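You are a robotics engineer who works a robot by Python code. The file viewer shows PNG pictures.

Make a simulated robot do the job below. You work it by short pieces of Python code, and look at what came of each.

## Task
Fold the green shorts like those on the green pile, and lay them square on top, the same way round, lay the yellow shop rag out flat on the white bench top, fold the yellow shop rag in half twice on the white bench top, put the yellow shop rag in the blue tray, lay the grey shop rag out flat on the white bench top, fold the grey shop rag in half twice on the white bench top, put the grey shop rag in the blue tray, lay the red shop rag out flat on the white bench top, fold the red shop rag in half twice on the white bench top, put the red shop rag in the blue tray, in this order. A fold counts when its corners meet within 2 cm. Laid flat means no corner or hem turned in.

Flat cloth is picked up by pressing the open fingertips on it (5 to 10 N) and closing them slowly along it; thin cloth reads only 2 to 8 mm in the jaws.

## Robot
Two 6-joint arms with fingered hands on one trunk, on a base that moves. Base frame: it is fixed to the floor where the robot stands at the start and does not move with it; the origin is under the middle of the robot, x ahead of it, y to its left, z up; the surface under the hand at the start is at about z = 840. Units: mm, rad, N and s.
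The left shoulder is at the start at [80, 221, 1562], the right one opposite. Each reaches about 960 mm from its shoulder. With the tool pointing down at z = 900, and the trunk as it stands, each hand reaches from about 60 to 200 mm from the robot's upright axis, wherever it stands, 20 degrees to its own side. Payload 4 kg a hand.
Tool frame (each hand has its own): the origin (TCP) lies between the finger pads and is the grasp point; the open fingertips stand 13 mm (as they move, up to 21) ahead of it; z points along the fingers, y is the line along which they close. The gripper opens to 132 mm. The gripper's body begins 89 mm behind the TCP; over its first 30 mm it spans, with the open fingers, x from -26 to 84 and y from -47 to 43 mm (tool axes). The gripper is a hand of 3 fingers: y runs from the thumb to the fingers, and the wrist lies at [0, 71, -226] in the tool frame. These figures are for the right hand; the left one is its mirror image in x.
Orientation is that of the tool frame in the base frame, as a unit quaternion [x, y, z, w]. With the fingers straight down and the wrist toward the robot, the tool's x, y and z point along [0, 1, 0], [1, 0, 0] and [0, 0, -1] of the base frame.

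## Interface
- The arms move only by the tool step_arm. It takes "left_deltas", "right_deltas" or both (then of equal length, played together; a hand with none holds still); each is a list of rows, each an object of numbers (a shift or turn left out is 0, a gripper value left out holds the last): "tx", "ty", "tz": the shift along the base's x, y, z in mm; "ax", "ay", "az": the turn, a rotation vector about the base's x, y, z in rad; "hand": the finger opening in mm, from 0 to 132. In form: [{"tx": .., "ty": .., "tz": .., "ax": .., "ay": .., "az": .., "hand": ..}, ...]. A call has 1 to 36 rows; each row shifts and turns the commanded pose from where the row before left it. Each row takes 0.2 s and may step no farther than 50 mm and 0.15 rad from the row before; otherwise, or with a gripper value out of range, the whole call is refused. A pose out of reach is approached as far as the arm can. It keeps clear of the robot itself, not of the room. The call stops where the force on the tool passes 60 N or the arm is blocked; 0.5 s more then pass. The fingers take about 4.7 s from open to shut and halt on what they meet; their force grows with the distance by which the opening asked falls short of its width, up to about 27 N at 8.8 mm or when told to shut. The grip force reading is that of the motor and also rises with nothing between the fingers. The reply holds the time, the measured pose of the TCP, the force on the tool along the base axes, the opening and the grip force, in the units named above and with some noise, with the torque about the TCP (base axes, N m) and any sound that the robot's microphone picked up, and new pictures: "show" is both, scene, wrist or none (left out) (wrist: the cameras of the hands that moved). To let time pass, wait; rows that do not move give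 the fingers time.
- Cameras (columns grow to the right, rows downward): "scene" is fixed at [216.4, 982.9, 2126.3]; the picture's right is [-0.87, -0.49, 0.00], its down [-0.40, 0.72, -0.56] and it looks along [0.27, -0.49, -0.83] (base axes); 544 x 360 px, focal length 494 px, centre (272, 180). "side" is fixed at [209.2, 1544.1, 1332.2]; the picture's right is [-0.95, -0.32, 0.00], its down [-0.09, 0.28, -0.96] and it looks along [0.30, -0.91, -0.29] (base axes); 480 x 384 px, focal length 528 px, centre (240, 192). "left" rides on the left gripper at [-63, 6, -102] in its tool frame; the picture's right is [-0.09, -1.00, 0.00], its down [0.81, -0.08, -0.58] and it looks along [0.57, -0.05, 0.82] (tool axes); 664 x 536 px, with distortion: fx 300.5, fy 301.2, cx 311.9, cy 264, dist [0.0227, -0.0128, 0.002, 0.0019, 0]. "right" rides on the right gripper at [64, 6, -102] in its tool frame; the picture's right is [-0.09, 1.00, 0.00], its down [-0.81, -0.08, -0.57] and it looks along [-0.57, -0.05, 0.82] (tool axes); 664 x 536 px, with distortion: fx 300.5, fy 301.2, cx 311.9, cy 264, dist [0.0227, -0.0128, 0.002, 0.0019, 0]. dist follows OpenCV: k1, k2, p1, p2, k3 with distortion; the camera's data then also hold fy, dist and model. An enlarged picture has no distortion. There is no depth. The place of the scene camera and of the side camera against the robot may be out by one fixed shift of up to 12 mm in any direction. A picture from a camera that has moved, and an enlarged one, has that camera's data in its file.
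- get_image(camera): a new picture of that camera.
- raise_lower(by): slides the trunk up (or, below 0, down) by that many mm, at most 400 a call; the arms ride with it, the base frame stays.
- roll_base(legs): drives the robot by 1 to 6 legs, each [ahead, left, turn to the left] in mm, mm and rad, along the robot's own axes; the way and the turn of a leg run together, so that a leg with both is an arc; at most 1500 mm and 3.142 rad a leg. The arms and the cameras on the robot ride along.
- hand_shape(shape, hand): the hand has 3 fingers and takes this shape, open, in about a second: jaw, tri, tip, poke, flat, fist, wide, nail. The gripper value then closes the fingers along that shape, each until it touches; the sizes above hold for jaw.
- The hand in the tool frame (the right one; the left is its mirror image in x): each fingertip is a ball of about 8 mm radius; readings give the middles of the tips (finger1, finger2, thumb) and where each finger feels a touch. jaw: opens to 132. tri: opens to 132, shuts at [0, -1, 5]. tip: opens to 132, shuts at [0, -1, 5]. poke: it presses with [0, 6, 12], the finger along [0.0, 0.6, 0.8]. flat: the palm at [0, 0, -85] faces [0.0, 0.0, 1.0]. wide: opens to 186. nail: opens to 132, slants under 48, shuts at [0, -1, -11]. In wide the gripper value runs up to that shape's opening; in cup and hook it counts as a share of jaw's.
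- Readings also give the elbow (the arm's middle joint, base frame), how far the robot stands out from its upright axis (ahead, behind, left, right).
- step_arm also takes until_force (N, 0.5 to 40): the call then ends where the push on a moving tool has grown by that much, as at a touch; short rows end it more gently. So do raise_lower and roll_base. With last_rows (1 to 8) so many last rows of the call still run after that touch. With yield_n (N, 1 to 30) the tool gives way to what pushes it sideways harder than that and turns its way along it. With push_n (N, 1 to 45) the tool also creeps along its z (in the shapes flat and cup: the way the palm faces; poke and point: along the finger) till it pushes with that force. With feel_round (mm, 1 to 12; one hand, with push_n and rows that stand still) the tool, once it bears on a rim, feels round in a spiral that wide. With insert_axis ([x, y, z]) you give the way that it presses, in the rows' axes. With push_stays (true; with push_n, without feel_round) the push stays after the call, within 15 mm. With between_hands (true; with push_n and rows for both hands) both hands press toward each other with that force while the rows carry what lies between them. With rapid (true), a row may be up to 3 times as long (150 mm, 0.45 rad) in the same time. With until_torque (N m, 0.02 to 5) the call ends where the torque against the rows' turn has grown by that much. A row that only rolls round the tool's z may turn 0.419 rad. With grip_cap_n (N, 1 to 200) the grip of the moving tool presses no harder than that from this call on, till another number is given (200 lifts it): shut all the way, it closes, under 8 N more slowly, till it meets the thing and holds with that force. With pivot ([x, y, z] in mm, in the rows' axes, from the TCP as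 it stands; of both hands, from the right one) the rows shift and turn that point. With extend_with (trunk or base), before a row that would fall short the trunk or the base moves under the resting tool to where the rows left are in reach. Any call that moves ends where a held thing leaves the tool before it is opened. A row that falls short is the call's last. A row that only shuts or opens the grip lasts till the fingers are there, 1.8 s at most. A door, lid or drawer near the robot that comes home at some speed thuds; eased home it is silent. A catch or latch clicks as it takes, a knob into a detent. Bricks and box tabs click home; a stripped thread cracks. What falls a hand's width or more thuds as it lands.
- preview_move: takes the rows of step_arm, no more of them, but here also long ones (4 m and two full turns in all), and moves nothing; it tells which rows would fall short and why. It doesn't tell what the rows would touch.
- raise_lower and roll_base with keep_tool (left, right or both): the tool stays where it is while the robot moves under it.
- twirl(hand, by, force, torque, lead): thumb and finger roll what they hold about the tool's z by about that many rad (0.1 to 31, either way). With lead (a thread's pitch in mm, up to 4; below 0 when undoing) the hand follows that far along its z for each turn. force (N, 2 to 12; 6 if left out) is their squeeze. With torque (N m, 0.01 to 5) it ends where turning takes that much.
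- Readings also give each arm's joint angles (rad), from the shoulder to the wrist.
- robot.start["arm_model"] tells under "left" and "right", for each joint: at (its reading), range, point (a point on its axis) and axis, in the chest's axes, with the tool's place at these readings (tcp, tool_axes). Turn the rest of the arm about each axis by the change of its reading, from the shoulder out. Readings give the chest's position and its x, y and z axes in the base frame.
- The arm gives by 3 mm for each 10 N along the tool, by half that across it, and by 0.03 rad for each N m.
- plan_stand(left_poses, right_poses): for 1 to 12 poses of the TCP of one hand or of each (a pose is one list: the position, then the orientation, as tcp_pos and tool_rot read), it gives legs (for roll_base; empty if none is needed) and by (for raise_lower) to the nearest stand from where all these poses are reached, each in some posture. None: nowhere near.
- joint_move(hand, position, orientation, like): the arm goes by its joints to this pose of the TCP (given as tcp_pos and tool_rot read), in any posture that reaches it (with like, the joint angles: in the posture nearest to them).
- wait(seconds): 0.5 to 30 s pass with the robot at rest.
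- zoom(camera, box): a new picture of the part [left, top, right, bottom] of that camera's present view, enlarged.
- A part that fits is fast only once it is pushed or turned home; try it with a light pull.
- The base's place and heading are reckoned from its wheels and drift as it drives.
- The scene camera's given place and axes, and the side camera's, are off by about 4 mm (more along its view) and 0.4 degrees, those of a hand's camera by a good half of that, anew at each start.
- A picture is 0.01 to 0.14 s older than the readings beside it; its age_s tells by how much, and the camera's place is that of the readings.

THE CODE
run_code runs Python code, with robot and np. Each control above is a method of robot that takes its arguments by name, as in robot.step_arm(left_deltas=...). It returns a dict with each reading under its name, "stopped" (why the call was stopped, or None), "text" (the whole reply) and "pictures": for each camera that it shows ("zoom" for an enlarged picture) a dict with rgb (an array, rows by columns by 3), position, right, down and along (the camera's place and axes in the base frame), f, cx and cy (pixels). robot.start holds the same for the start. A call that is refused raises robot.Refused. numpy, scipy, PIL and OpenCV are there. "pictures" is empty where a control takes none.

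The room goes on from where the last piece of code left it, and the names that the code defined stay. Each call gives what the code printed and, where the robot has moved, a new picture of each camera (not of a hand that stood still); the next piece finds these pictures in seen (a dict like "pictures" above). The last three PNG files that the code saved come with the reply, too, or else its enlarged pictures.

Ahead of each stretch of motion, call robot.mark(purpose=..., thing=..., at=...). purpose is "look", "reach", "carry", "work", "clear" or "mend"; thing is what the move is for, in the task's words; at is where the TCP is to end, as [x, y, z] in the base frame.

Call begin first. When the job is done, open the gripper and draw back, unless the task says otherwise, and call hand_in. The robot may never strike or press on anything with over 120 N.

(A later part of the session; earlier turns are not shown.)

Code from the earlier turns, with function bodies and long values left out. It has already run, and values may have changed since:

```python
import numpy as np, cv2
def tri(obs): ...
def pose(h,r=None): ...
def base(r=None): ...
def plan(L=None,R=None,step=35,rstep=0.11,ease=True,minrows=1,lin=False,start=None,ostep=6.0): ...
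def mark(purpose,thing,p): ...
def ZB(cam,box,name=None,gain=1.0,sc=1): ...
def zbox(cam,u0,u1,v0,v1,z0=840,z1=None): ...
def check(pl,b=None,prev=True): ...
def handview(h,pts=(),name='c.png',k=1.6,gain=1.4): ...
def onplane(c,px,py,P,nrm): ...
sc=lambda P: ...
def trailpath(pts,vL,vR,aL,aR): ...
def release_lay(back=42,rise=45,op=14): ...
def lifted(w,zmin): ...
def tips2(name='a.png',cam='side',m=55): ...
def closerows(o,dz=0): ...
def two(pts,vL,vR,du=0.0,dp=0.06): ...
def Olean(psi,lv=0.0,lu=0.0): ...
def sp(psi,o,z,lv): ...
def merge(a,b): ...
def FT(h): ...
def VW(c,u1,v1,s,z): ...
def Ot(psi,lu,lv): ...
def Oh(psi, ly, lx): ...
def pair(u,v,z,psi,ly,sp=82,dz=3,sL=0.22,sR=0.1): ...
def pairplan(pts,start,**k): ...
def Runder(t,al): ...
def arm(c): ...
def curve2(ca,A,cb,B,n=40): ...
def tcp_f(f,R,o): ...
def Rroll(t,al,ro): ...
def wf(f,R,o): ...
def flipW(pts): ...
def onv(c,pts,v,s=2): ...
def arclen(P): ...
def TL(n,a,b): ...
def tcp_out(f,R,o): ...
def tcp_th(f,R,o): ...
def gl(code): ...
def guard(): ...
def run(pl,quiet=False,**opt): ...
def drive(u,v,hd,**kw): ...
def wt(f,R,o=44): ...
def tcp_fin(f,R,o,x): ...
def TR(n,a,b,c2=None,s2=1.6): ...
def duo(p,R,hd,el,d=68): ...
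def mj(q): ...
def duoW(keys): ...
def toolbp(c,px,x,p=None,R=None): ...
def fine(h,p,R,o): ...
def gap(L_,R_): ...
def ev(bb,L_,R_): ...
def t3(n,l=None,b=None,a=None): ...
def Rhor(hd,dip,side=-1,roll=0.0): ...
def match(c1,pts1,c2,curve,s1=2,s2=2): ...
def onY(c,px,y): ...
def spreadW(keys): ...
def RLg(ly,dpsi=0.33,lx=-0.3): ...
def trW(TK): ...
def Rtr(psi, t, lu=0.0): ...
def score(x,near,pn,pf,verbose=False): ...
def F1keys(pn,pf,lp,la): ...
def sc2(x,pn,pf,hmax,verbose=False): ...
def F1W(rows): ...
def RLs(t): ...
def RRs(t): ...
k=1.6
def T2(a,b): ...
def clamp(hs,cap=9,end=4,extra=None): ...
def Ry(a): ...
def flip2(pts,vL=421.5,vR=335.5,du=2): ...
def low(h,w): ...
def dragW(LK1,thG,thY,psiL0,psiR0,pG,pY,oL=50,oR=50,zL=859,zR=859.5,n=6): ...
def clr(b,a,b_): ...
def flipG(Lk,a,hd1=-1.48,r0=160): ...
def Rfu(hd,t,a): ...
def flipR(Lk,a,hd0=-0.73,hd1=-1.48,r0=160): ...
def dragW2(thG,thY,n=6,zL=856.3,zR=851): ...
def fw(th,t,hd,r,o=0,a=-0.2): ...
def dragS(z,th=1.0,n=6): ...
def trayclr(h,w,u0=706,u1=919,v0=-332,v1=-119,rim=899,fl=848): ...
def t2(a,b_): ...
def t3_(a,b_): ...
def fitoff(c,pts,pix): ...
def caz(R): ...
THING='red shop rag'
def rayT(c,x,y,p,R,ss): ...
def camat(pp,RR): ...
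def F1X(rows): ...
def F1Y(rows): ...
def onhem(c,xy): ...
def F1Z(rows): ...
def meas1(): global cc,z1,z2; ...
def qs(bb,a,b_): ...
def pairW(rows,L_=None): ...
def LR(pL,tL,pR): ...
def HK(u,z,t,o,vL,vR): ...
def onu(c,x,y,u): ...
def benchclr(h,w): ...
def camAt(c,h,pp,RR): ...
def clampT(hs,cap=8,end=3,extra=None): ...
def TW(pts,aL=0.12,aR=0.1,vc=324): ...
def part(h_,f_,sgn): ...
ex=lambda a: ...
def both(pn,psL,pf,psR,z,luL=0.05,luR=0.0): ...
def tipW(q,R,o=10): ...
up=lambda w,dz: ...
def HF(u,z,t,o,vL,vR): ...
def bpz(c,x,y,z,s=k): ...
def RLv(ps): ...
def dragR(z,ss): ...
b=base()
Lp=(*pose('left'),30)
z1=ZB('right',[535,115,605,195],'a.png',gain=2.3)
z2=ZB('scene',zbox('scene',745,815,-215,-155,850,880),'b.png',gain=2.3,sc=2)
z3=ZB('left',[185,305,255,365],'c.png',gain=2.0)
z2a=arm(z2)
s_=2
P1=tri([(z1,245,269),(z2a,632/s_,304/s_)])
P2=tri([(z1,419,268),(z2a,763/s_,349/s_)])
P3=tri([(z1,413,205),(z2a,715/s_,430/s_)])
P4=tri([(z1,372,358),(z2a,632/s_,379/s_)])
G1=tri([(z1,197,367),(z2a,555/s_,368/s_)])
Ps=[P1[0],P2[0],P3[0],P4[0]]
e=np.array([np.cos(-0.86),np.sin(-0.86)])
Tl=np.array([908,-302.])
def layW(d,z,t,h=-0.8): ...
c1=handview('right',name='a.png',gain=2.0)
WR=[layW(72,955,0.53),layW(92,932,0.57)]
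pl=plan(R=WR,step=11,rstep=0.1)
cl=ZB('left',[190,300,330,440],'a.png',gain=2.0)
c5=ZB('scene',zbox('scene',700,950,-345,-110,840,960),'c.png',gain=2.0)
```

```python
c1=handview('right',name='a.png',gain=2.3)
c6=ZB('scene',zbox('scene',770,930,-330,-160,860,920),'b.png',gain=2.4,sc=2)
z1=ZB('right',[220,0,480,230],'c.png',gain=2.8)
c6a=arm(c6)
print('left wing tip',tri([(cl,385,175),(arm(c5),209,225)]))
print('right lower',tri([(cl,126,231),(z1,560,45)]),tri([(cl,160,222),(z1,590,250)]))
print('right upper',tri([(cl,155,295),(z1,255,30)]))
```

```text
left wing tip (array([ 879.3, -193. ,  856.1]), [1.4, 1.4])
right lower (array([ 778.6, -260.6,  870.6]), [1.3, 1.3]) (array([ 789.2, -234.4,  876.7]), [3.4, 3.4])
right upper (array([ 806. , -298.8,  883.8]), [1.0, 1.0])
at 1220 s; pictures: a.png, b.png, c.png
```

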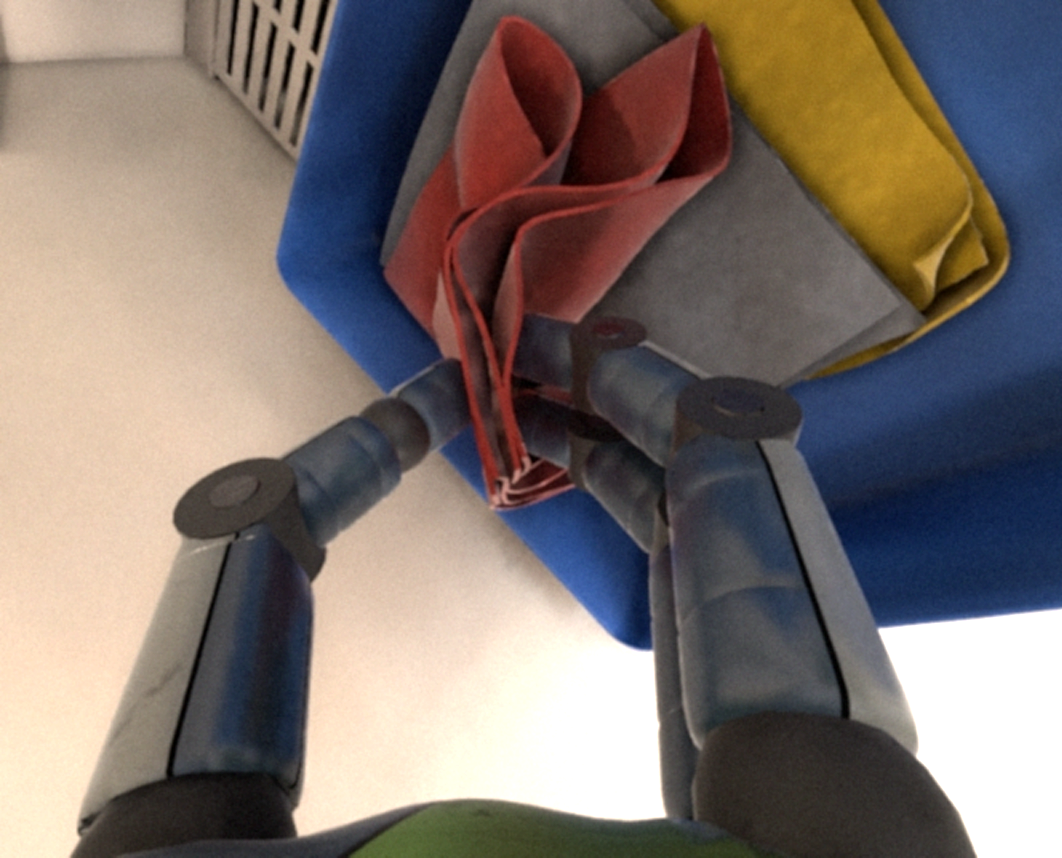

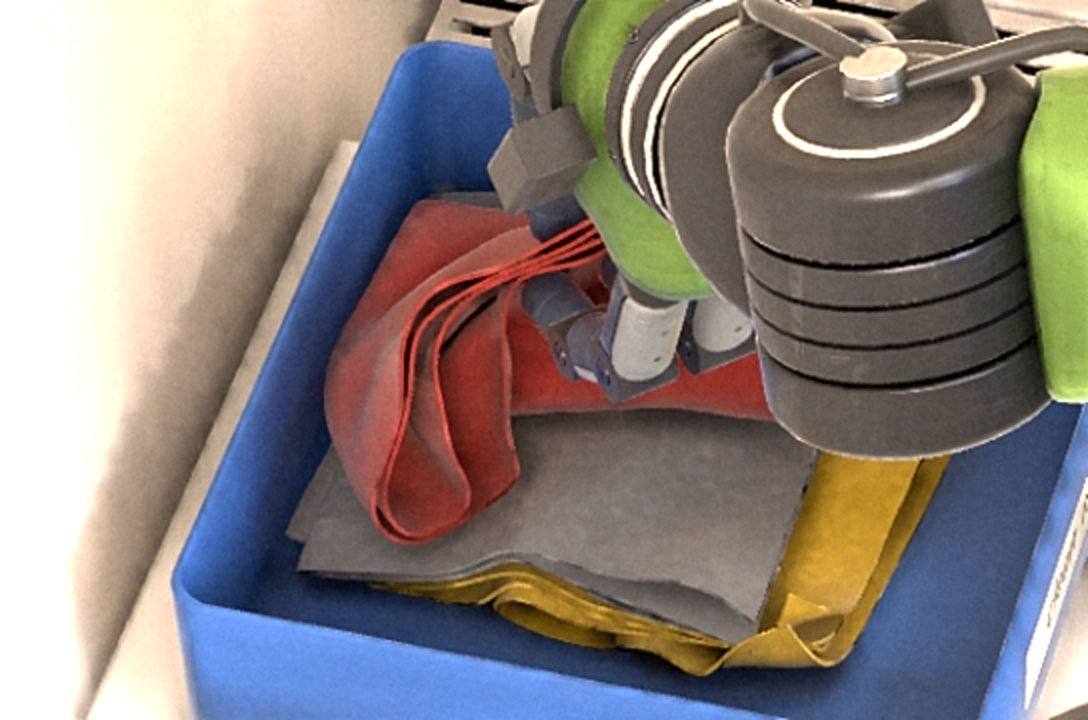

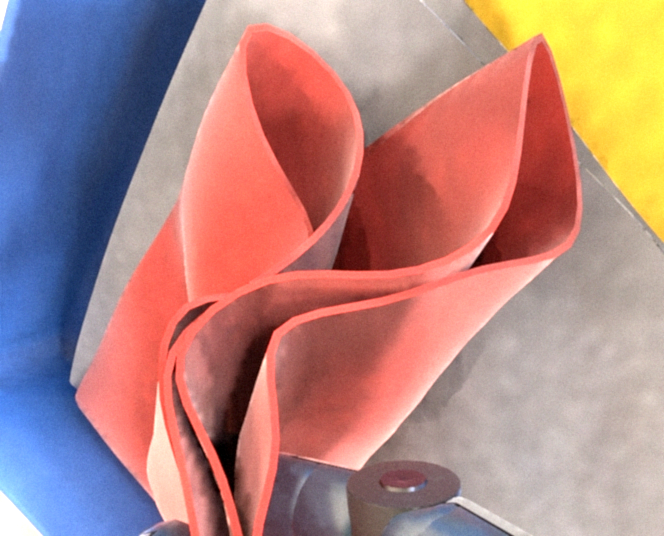

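```python
print('rim outer pts',[bpz(c1,x,y,898) for x,y in[(277,266),(338,0),(305,140),(350,352),(440,455),(560,580),(630,648),(900,625),(1055,610)]])
print('tail',bpz(c1,385,267,862),'yellow top tip',bpz(c1,913,264,864),tri([(c1,913/k,264/k),(z3,331,293)]),'2nd',bpz(c1,986,262,866),'grey tips',bpz(c1,900,300,862),bpz(c1,927,322,860))
b=base();Lp=(*pose('left'),30)
for hd in(-0.6,-0.9,-1.2):
    for t in(0.3,0.1,-0.1,-0.3,-0.5):
        print(hd,t,[ev(b,Lp,(p_,Rfu(hd,t,0))).split()[1] for p_ in[(815,-225,1060),(880,-295,1025),(860,-270,965),(830,-235,925)]],round(fine('right',np.array([880,-295,1025.]),Rfu(hd,t,0),0)[0][:,0].max()))
```

```text
rim outer pts [array([ 928.2, -331.4,  898. ]), array([ 829.4, -334.5,  898. ]), array([ 870.2, -333.5,  898. ]), array([ 931.4, -286.8,  898. ]), array([ 933.9, -229.5,  898. ]), array([ 930.8, -155.1,  898. ]), array([ 926.5, -114.4,  898. ]), array([ 826.4, -113.2,  898. ]), array([ 795.5, -113. ,  898. ])]
tail [ 918.7 -307.9  862. ] yellow top tip [ 780.7 -188.9  864. ] (array([ 778.9, -188.8,  862.1]), [2.0, 2.0]) 2nd [ 770.6 -181.5  866. ] grey tips [ 787.3 -181.8  862. ] [ 786.3 -172.5  860. ]
-0.6 0.3 ['R0.61/5', 'R0.56/5', 'R0.73/5', 'R0.90/5'] 905
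-0.6 0.1 ['R0.49/5', 'R0.44/5', 'R0.56/5', 'R0.69/5'] 914
-0.6 -0.1 ['R0.42/5', 'R0.36/5', 'R0.45/5', 'R0.54/5'] 920
-0.6 -0.3 ['R0.38/5', 'R0.32/5', 'R0.38/5', 'R0.45/5'] 926
-0.6 -0.5 ['R0.31/4', 'R0.28/5', 'R0.29/5', 'R0.37/5'] 938
-0.9 0.3 ['R0.61/4', 'R0.83/4', 'R0.89/4', 'R0.88/4'] 899
-0.9 0.1 ['R0.52/4', 'R0.74/4', 'R0.83/4', 'R0.84/4'] 905
-0.9 -0.1 ['R0.42/4', 'R0.65/4', 'R0.75/4', 'R0.78/4'] 910
-0.9 -0.3 ['R0.33/4', 'R0.58/4', 'R0.67/5', 'R0.73/4'] 915
-0.9 -0.5 ['R0.26/4', 'R0.41/4', 'R0.35/5', 'R0.44/5'] 924
-1.2 0.3 ['R0.39/4', 'R0.61/4', 'R0.65/4', 'R0.64/4'] 891
-1.2 0.1 ['R0.34/4', 'R0.57/4', 'R0.64/4', 'R0.65/4'] 895
-1.2 -0.1 ['R0.29/4', 'R0.52/4', 'R0.61/4', 'R0.64/4'] 898
-1.2 -0.3 ['R0.24/4', 'R0.49/4', 'R0.59/4', 'R0.63/4'] 900
-1.2 -0.5 ['R0.20/4', 'R0.47/4', 'R0.44/4', 'R0.53/4'] 906
at 1220 s; pictures: none, as the robot has not moved
```

```python
WR=[((862,-248,965),Rfu(-0.8,0.53,0),0),((868,-255,1010),Rfu(-0.82,0.42,0),0),((856,-250,1050),Rfu(-0.85,0.1,0),0),((846,-248,1058),Rfu(-0.86,-0.3,0),0)]
mark('mend',THING,WR[-1][0])
pl=plan(R=WR,step=16,rstep=0.1)
if check(pl): run(pl)
c1=handview('right',name='a.png',gain=2.2)
cs=ZB('side',zbox('side',690,950,-340,-110,840,1080),'b.png',gain=1.7)
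c5=ZB('scene',zbox('scene',700,950,-345,-110,840,1060),'c.png',gain=2.0)
```

```text
rows 15 margin(row,joint) {'right': (0.41, 15, 4)} clear (242, 0)
every row is in reach
t 1223.4 stopped None base [ 226.99   14.12   -0.   1535.1 ]
left [ 699.4  214.5 1040.2] psi -2.69 z [ 0.2  -0.15 -0.97] F [ 1.7 -1.4  2.2] open 28.3 grip 0.0 q [-0.06 -0.22  2.17 -0.23 -1.14 -2.55]
right [ 846.2 -248.3 1058.4] psi 2.28 z [-0.19  0.22 -0.96] F [-0.6 -0.2 -0.8] open 6.2 grip 10.0 q [ 0.07  0.47  1.44 -0.28 -1.61 -2.41]
  | right joints allow a turn about the tool's z of: [0.873, -0.524]
  | stops so far: 2, the hardest at 65 N
at 1224 s; pictures: scene, right, side, a.png, b.png, c.png
```

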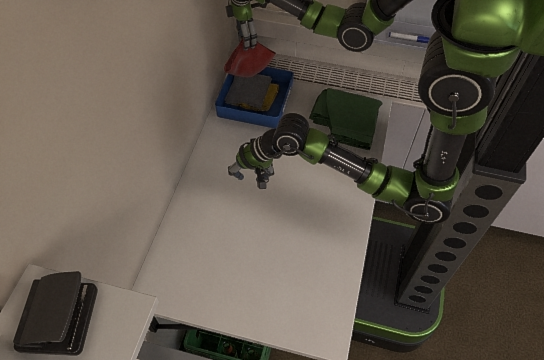

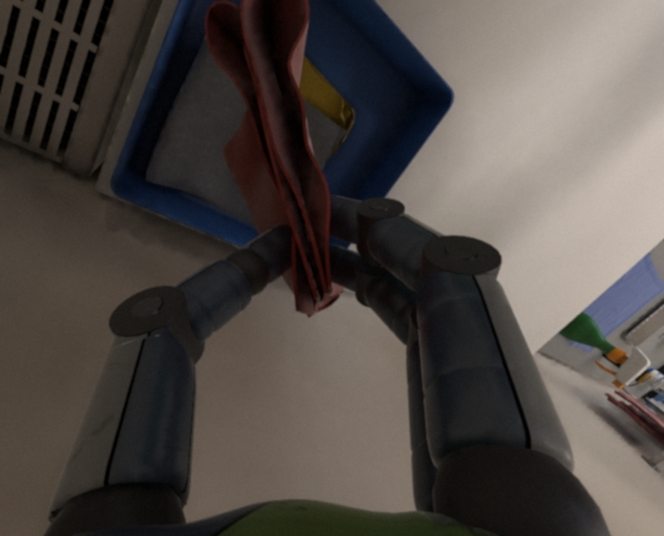

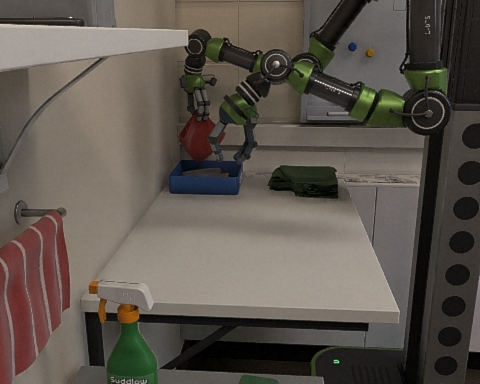

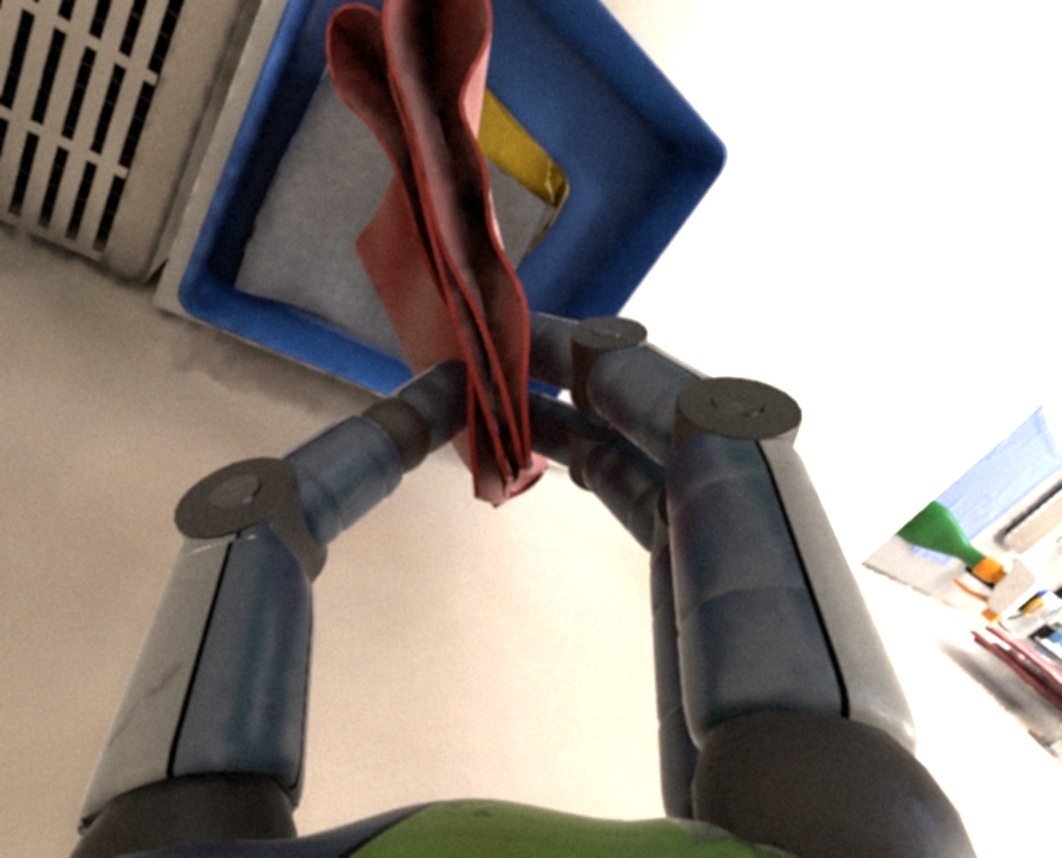

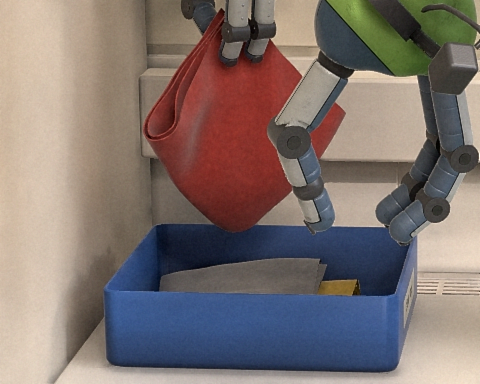

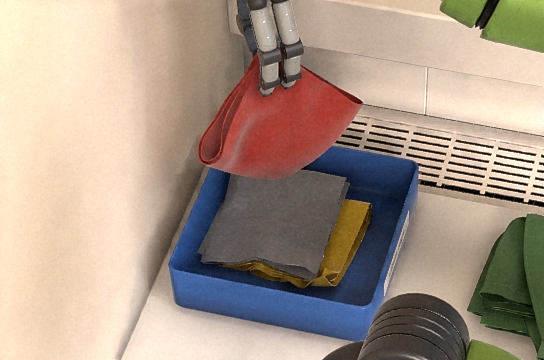

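```python
csa=arm(cs);c5a=arm(c5);pR,RR_=pose('right')
wL=tri([(csa,150,138),(c5a,206,163)]);wR=tri([(csa,345,110),(c5a,362,102)])
print('wingL',wL,'wingR',wR,np.linalg.norm(wL[0]-wR[0]),'normal',np.arctan2(*(wL[0]-wR[0])[[1,0]])-np.pi/2)
for px in[(235,232),(225,228),(215,224)]: print('tail',tri([(csa,*px),(c1,358/k,248/k)]))
print('rim',[bpz(c5a,x,y,898,s=1) for x,y in[(169,265),(417,162),(371,312)]],[bpz(c1,x,y,898) for x,y in[(180,300),(725,152),(300,365),(650,280)]])
cl=ZB('left',[170,320,330,480],'a.png',gain=2.0)
print('wall foot',bpz(c1,158,305,841),'wall', bpz(c1,200,322,841))
```

```text
wingL (array([ 887.9, -179.2, 1002. ]), [2.3, 2.3]) wingR (array([ 755.2, -301.6, 1003.2]), [0.2, 0.2]) 180.5339026332727 normal -0.8257525667120823
tail (array([ 850. , -272.2,  909.9]), [9.1, 9.1])
tail (array([ 853.9, -272.1,  912.3]), [4.8, 4.8])
tail (array([ 857.7, -271.9,  914.8]), [0.6, 0.6])
rim [array([ 918.3, -127.4,  898. ]), array([ 702.2, -337.5,  898. ]), array([ 699. , -117.2,  898. ])] [array([ 925.5, -329. ,  898. ]), array([ 712.6, -122.1,  898. ]), array([ 933.1, -268.2,  898. ]), array([ 788. , -110.1,  898. ])]
wall foot [ 958.2 -342.4  841. ] wall [ 958.  -320.4  841. ]
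at 1224 s; pictures: a.png
```

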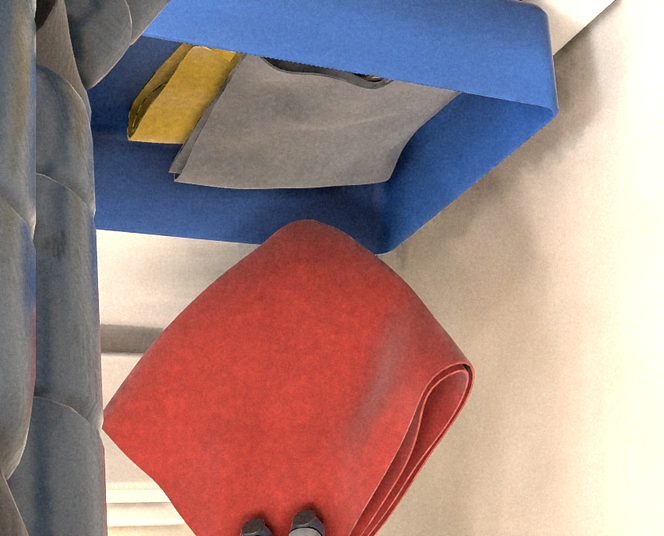

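```python
e=np.array([np.cos(-0.83),np.sin(-0.83)]);Tl=np.array([917,-313.])
def layW(d,z,t,h=-0.86): g=Tl-e*d;return ((g[0],g[1],z),Rfu(h,t,0),0)
WR=[layW(48,1050,-0.3),layW(30,1022,-0.3),layW(31,1003,-0.3),layW(47,985,-0.26),layW(68,964,-0.17),layW(88,943,-0.03)]
for w in WR+[layW(112,921,0.25),layW(133,905,0.5),layW(150,894,0.7)]: print(np.round(w[0]),ev(b,Lp,w),trayclr('right',w,712,928,-329,-117),round(fine('right',np.array(w[0]),w[1],0)[0][:,0].max()))
mark('carry',THING,layW(150,894,0.7)[0])
pl=plan(R=WR,step=13,rstep=0.08)
if check(pl): run(pl)
c1=handview('right',name='a.png',gain=2.2)
cl=ZB('left',[190,300,330,440],'b.png',gain=2.0)
c5=ZB('scene',zbox('scene',700,950,-345,-110,840,960),'c.png',gain=2.1)
```

```text
[ 885. -278. 1050.] L0.41/2 R0.52/4 (99, 187) 921
[ 897. -291. 1022.] L0.41/2 R0.59/5 (99, 159) 933
[ 896. -290. 1003.] L0.41/2 R0.51/5 (99, 140) 933
[ 885. -278.  985.] L0.41/2 R0.60/5 (99, 122) 921
[ 871. -263.  964.] L0.41/2 R0.72/5 (99, 102) 905
[ 858. -248.  943.] L0.41/2 R0.83/4 (99, 81) 888
[ 841. -230.  921.] L0.41/2 R0.92/4 (99, 57) 863
[ 827. -215.  905.] L0.41/2 R0.85/4 (65, 40) 840
[ 816. -202.  894.] L0.41/2 R0.60/4 (28, 28) 823
rows 17 margin(row,joint) {'right': (0.41, 0, 4)} clear (320, 17)
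every row is in reach
t 1227.4 stopped None base [ 226.82   14.26   -0.   1535.1 ]
left [ 699.7  214.7 1040.1] psi -2.69 z [ 0.2  -0.15 -0.97] F [ 0.4 -1.1  2.8] open 28.3 grip 0.0 q [-0.06 -0.22  2.17 -0.23 -1.14 -2.55]
right [ 858.  -247.9  942.3] psi 2.28 z [-0.02  0.02 -1.  ] F [-0.5 -0.3  0.5] open 6.2 grip 10.2 q [-0.02  0.36  1.25 -0.54 -1.19 -2.17]
  | right joints allow a turn about the tool's z of: [1.745, -0.524]
  | stops so far: 2, the hardest at 65 N
at 1228 s; pictures: scene, right, side, a.png, b.png, c.png
```

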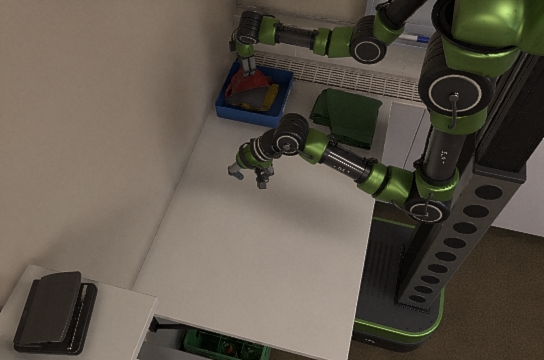

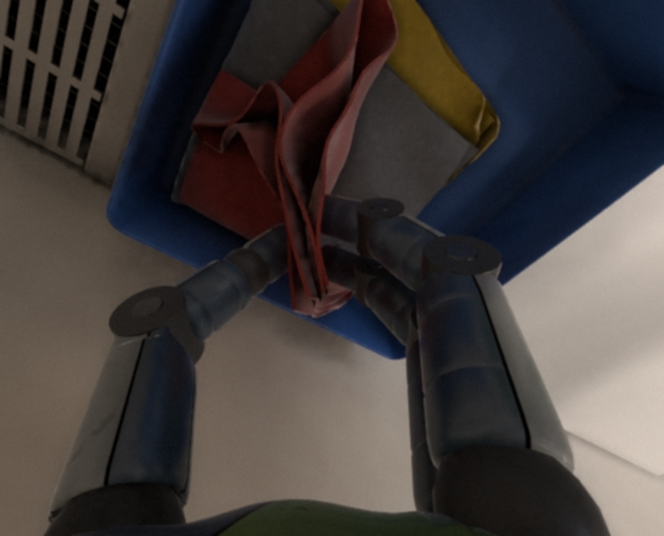

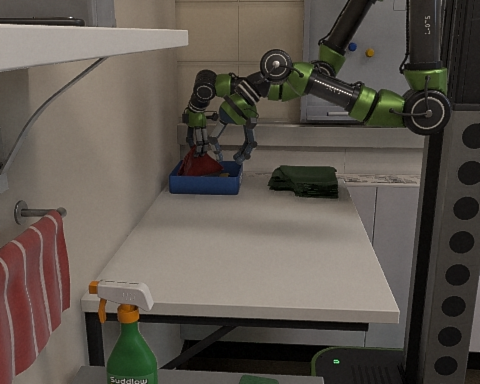

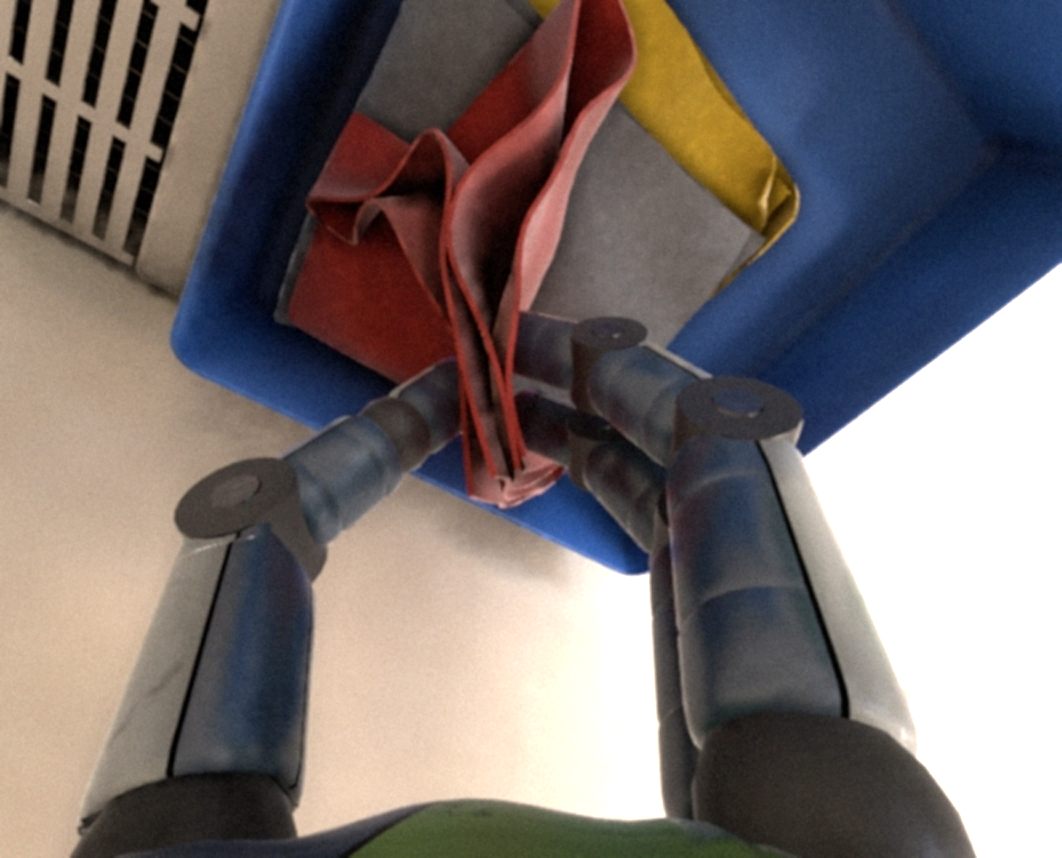

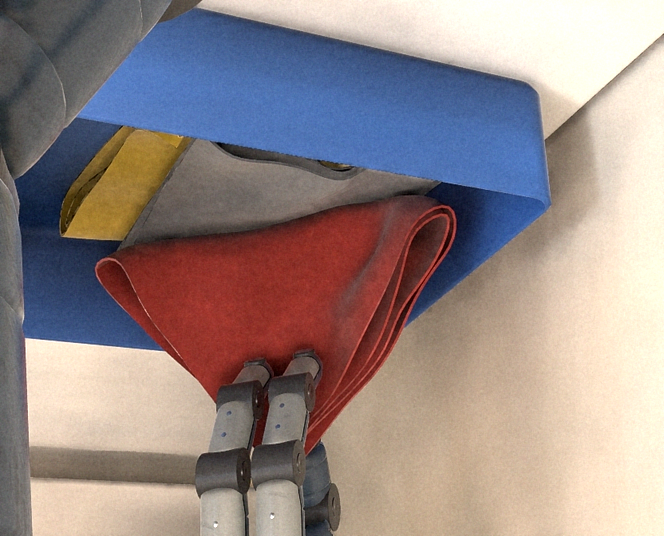

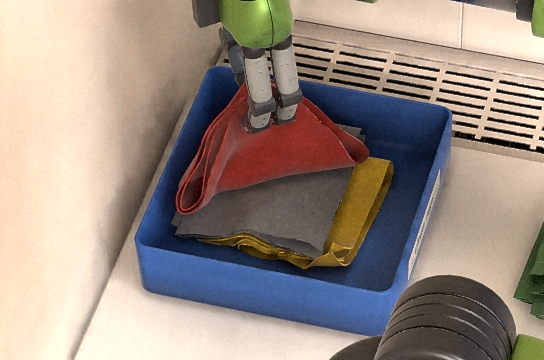

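```python
c5a=arm(c5);c5a=dict(c5a);c5a['position']=c5a['position']+np.array([9,6,0.])
print('right lower tip',tri([(c5a,368,157),(cl,97,266)]),tri([(c1,590/k,0),(cl,100,260)]))
print('left wing',tri([(c5a,183,213),(cl,447,207)]))
print('tail',bpz(c1,288,320,862),'upper wing',[bpz(c1,310,205,z) for z in(875,890)],'upper edge bend',bpz(c1,357,114,872),'lower edge',bpz(c1,450,130,868),bpz(c1,560,10,870))
print('grey right edge',bpz(c1,275,315,860),bpz(c1,400,0,872))
z1=ZB('right',[160,0,420,230],'a.png',gain=2.6)
cs=ZB('side',zbox('side',690,950,-340,-110,840,1000),'b.png',gain=1.9)
c6=ZB('scene',zbox('scene',750,930,-330,-160,860,920),'c.png',gain=2.4,sc=2)
```

```text
right lower tip (array([ 768.8, -271.5,  884.4]), [0.1, 0.1]) (array([ 774.2, -275.3,  878.8]), [3.5, 3.5])
left wing (array([ 906.7, -179.6,  874.1]), [0.4, 0.4])
tail [ 916.4 -306.9  862. ] upper wing [array([ 867.1, -314.5,  875. ]), array([ 861.9, -312.1,  890. ])] upper edge bend [ 836.4 -313.6  872. ] lower edge [ 824.1 -288.8  868. ] [ 782.4 -279.1  870. ]
grey right edge [ 918.5 -312.1  860. ] [ 806.2 -315.6  872. ]
at 1228 s; pictures: a.png, b.png, c.png
```

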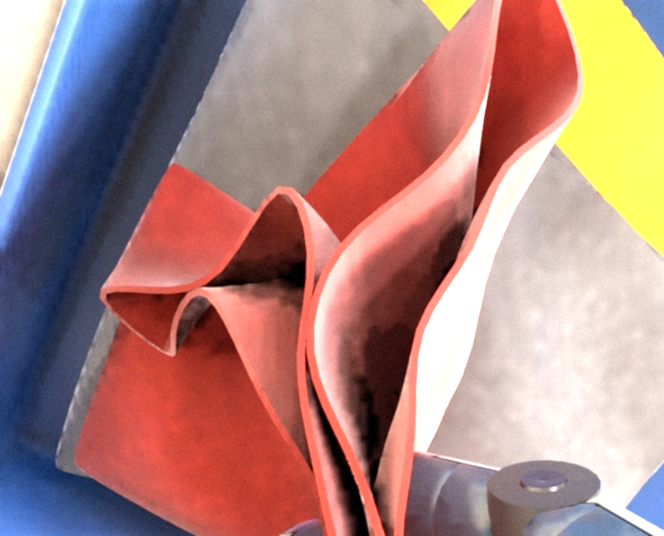

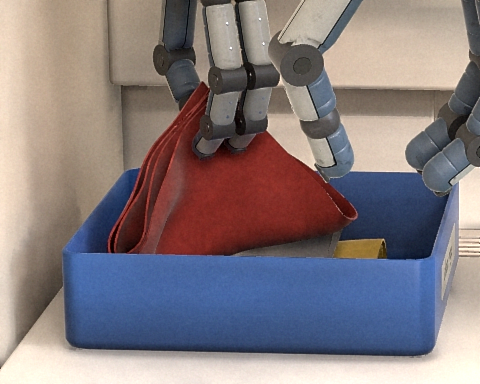

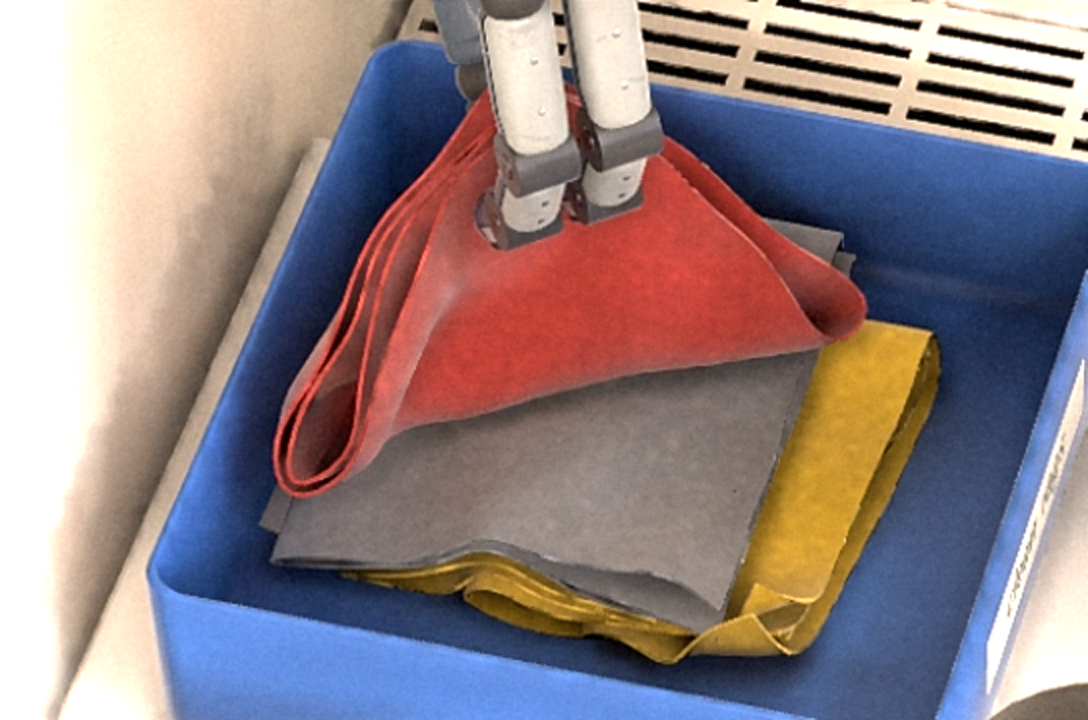

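```python
WR=[((843,-241,922),Rfu(-0.76,0.13,0),0),((826,-227,906),Rfu(-0.7,0.38,0),0),((809,-210,896),Rfu(-0.72,0.6,0),0)]
print([trayclr('right',w,712,928,-329,-117) for w in WR])
pl=plan(R=WR,step=10,rstep=0.08)
if check(pl): run(pl)
c1=handview('right',name='a.png',gain=2.3)
cl=ZB('left',[190,300,330,440],'b.png',gain=2.0)
c5=ZB('scene',zbox('scene',700,950,-345,-110,840,930),'c.png',gain=2.2)
```

```text
[(99, 59), (83, 41), (49, 30)]
rows 11 margin(row,joint) {'right': (0.83, 0, 4)} clear (225, 11)
every row is in reach
t 1230.9 stopped None base [ 226.05   14.46   -0.   1535.1 ]
left [ 699.6  214.8 1040.1] psi -2.69 z [ 0.2  -0.15 -0.97] F [ 0.9 -1.3  2.8] open 28.3 grip 0.0 q [-0.06 -0.22  2.17 -0.23 -1.14 -2.55]
right [ 808.7 -210.2  896.4] psi 2.42 z [ 0.42 -0.37 -0.83] F [-0.4  1.3  1.2] open 5.5 grip 10.4 q [-0.32  0.06  1.27 -1.4  -1.   -1.45]
  | right joints allow a turn about the tool's z of: [5.061, -0.873]
  | stops so far: 2, the hardest at 65 N
at 1231 s; pictures: scene, right, side, a.png, b.png, c.png
```

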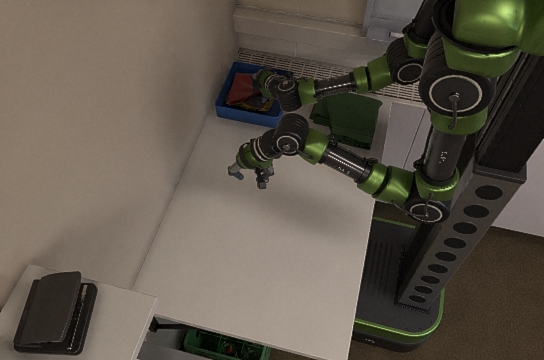

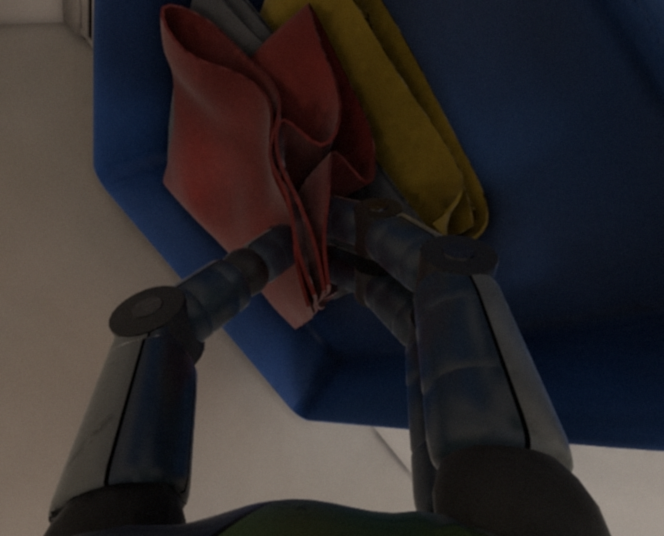

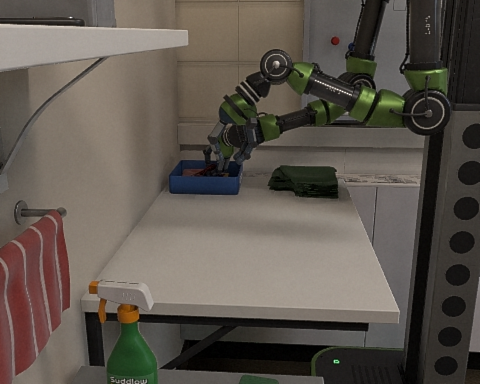

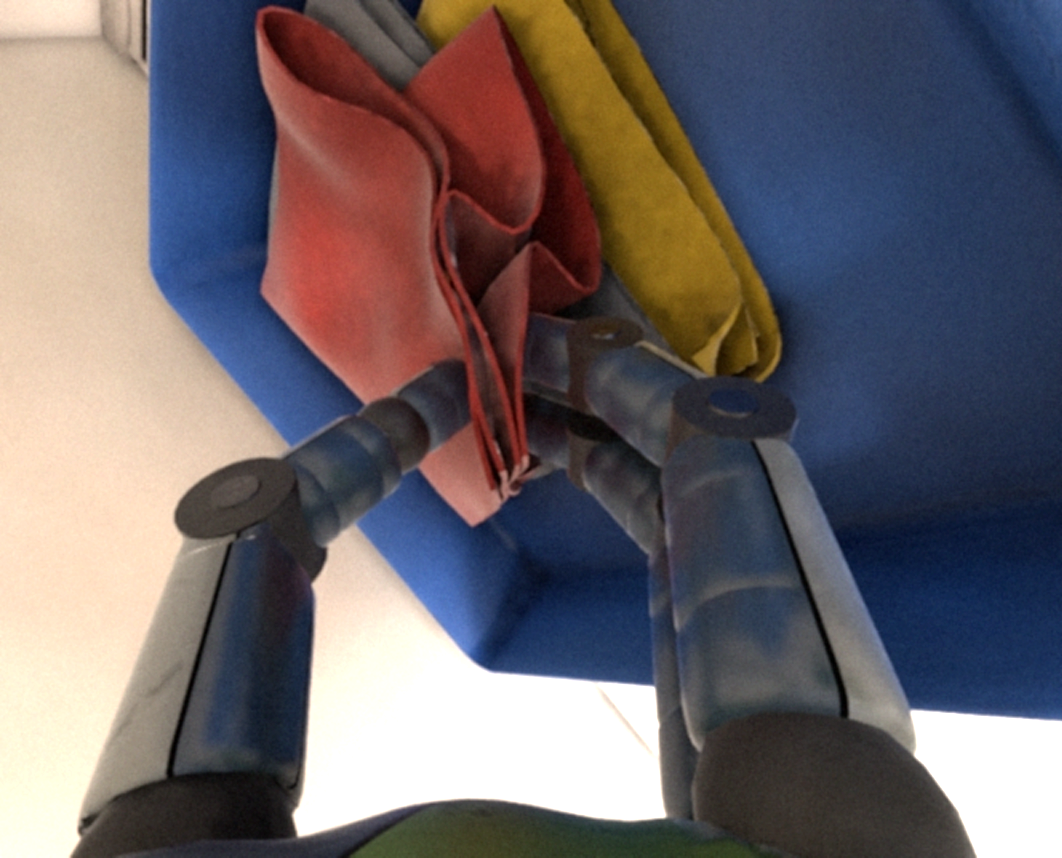

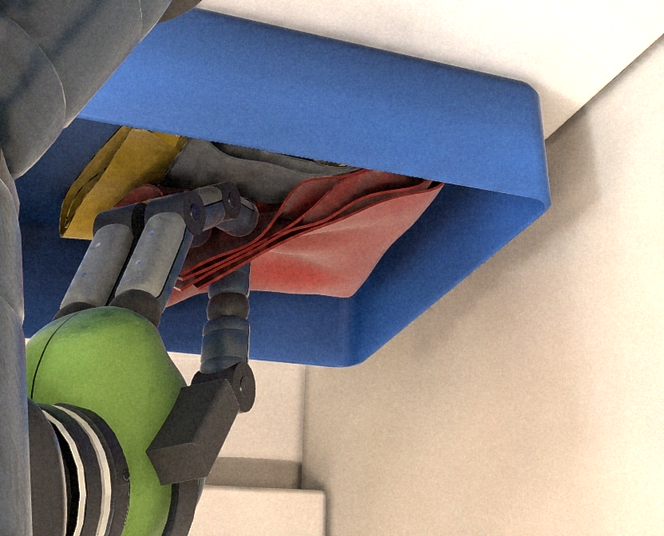

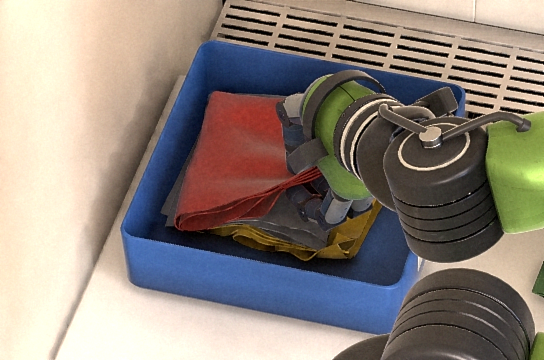

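```python
c5a=dict(arm(c5));c5a['position']=c5a['position']+np.array([9,6,0.])
print('tail',tri([(c1,262/k,292/k),(c5a,211,93)]),tri([(c1,262/k,292/k),(cl,352,296)]))
print('upper wing',tri([(c1,262/k,12/k),(c5a,283,100)]),[bpz(c1,262,12,z) for z in(880,890)])
print('lower wing',[bpz(c1,497,8,z) for z in(868,876)],'pleat',bpz(c1,598,285,868))
print('left wing',tri([(c1,475/k,525/k),(c5a,175,226)]))
print('grey near-right',bpz(c1,330,0,874))
cs=ZB('side',zbox('side',740,930,-335,-170,860,925),'b.png',gain=2.1,sc=2)
z1=ZB('right',[140,0,400,230],'a.png',gain=2.7)
c6=ZB('scene',zbox('scene',750,930,-330,-160,860,900),'c.png',gain=2.4,sc=2)
```

```text
tail (array([ 912.4, -301.3,  873.1]), [0.8, 0.8]) (array([ 913.8, -302.4,  871.3]), [1.5, 1.5])
upper wing (array([ 876.6, -390.5,  802.2]), [10.6, 10.6]) [array([ 810. , -321.9,  880. ]), array([ 800.8, -311.1,  890. ])]
lower wing [array([ 767.7, -275.2,  868. ]), array([ 764.3, -270.9,  876. ])] pleat [ 786.2 -217.   868. ]
left wing (array([ 902.4, -164.9,  866.6]), [3.4, 3.4])
grey near-right [ 795.8 -309.2  874. ]
at 1231 s; pictures: b.png, a.png, c.png
```

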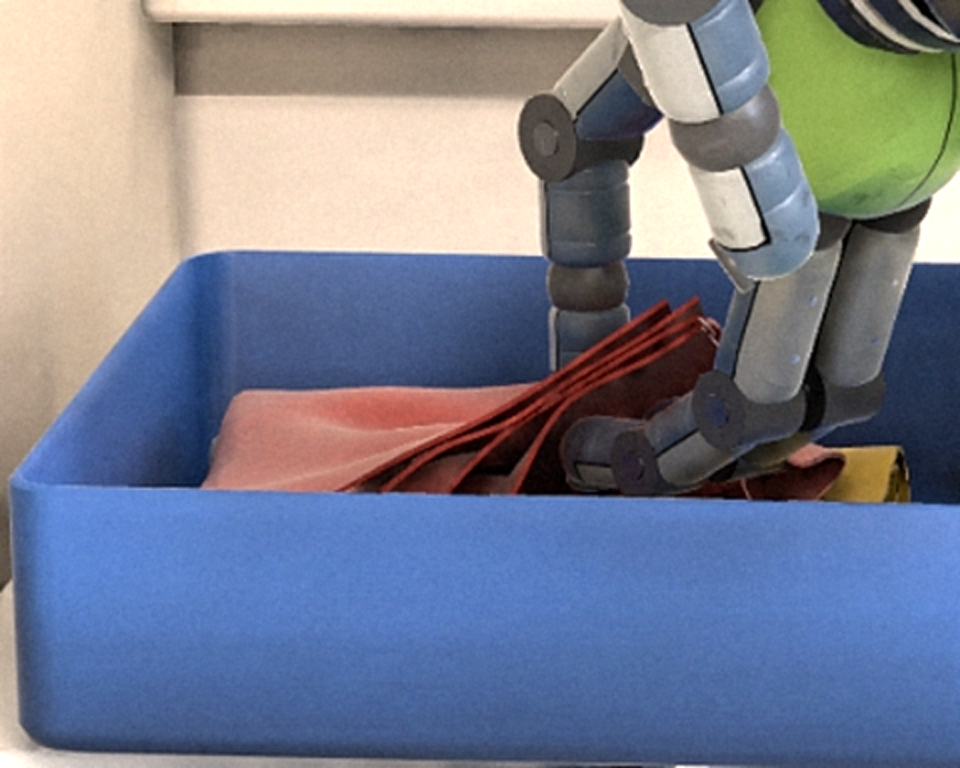

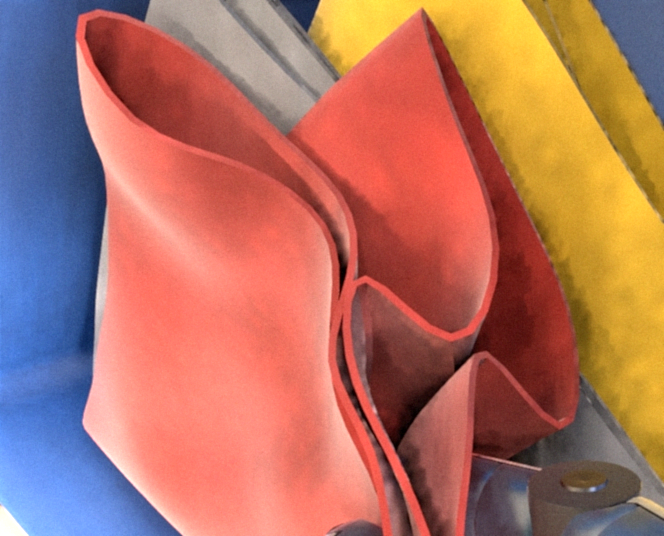

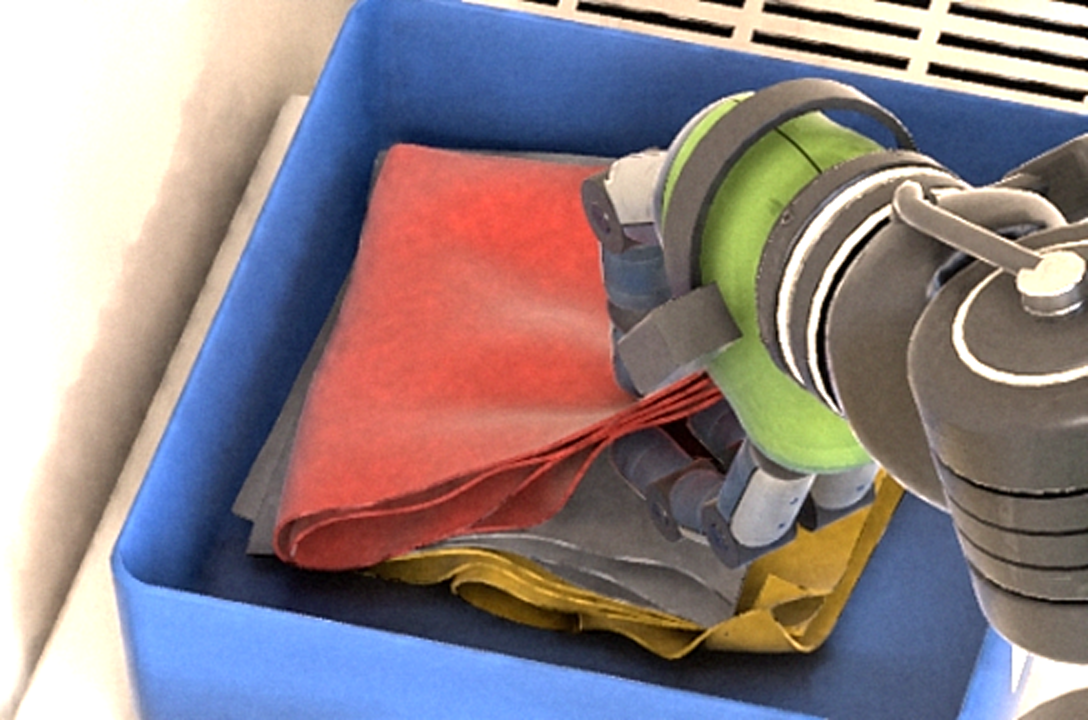

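```python
WR=[((806,-192,894),Rfu(-0.82,0.58,0),0),((806,-172,894),Rfu(-0.92,0.52,0),0)]
print([trayclr('right',w,712,928,-329,-117) for w in WR],[ev(b,Lp,w) for w in WR])
mark('work',THING,WR[-1][0])
pl=plan(R=WR,step=8,rstep=0.06)
if min(trayclr('right',w,712,928,-329,-117)[0] for w in WR)>3 and check(pl): run(pl)
c1=handview('right',name='a.png',gain=2.3)
cl=ZB('left',[190,300,330,440],'b.png',gain=2.0)
c6=ZB('scene',zbox('scene',730,930,-330,-130,860,900),'c.png',gain=2.3,sc=2)
```

```text
[(28, 28), (9, 29)] ['L0.41/2 R0.82/4', 'L0.41/2 R0.72/4']
rows 7 margin(row,joint) {'right': (0.72, 7, 4)} clear (170, 7)
every row is in reach
t 1232.8 stopped None base [ 226.44   14.78   -0.   1535.1 ]
left [ 699.6  215.  1040. ] psi -2.69 z [ 0.2  -0.15 -0.97] F [ 1.2 -1.4  3. ] open 28.3 grip 0.1 q [-0.06 -0.22  2.17 -0.23 -1.14 -2.55]
right [ 805.9 -172.4  894. ] psi 2.22 z [ 0.3  -0.4  -0.87] F [-0.5  0.9  0.8] open 5.5 grip 9.9 q [-0.41  0.19  1.14 -1.27 -1.27 -1.42]
  | right joints allow a turn about the tool's z of: [4.887, -1.222]
  | stops so far: 2, the hardest at 65 N
at 1233 s; pictures: scene, right, side, a.png, b.png, c.png
```

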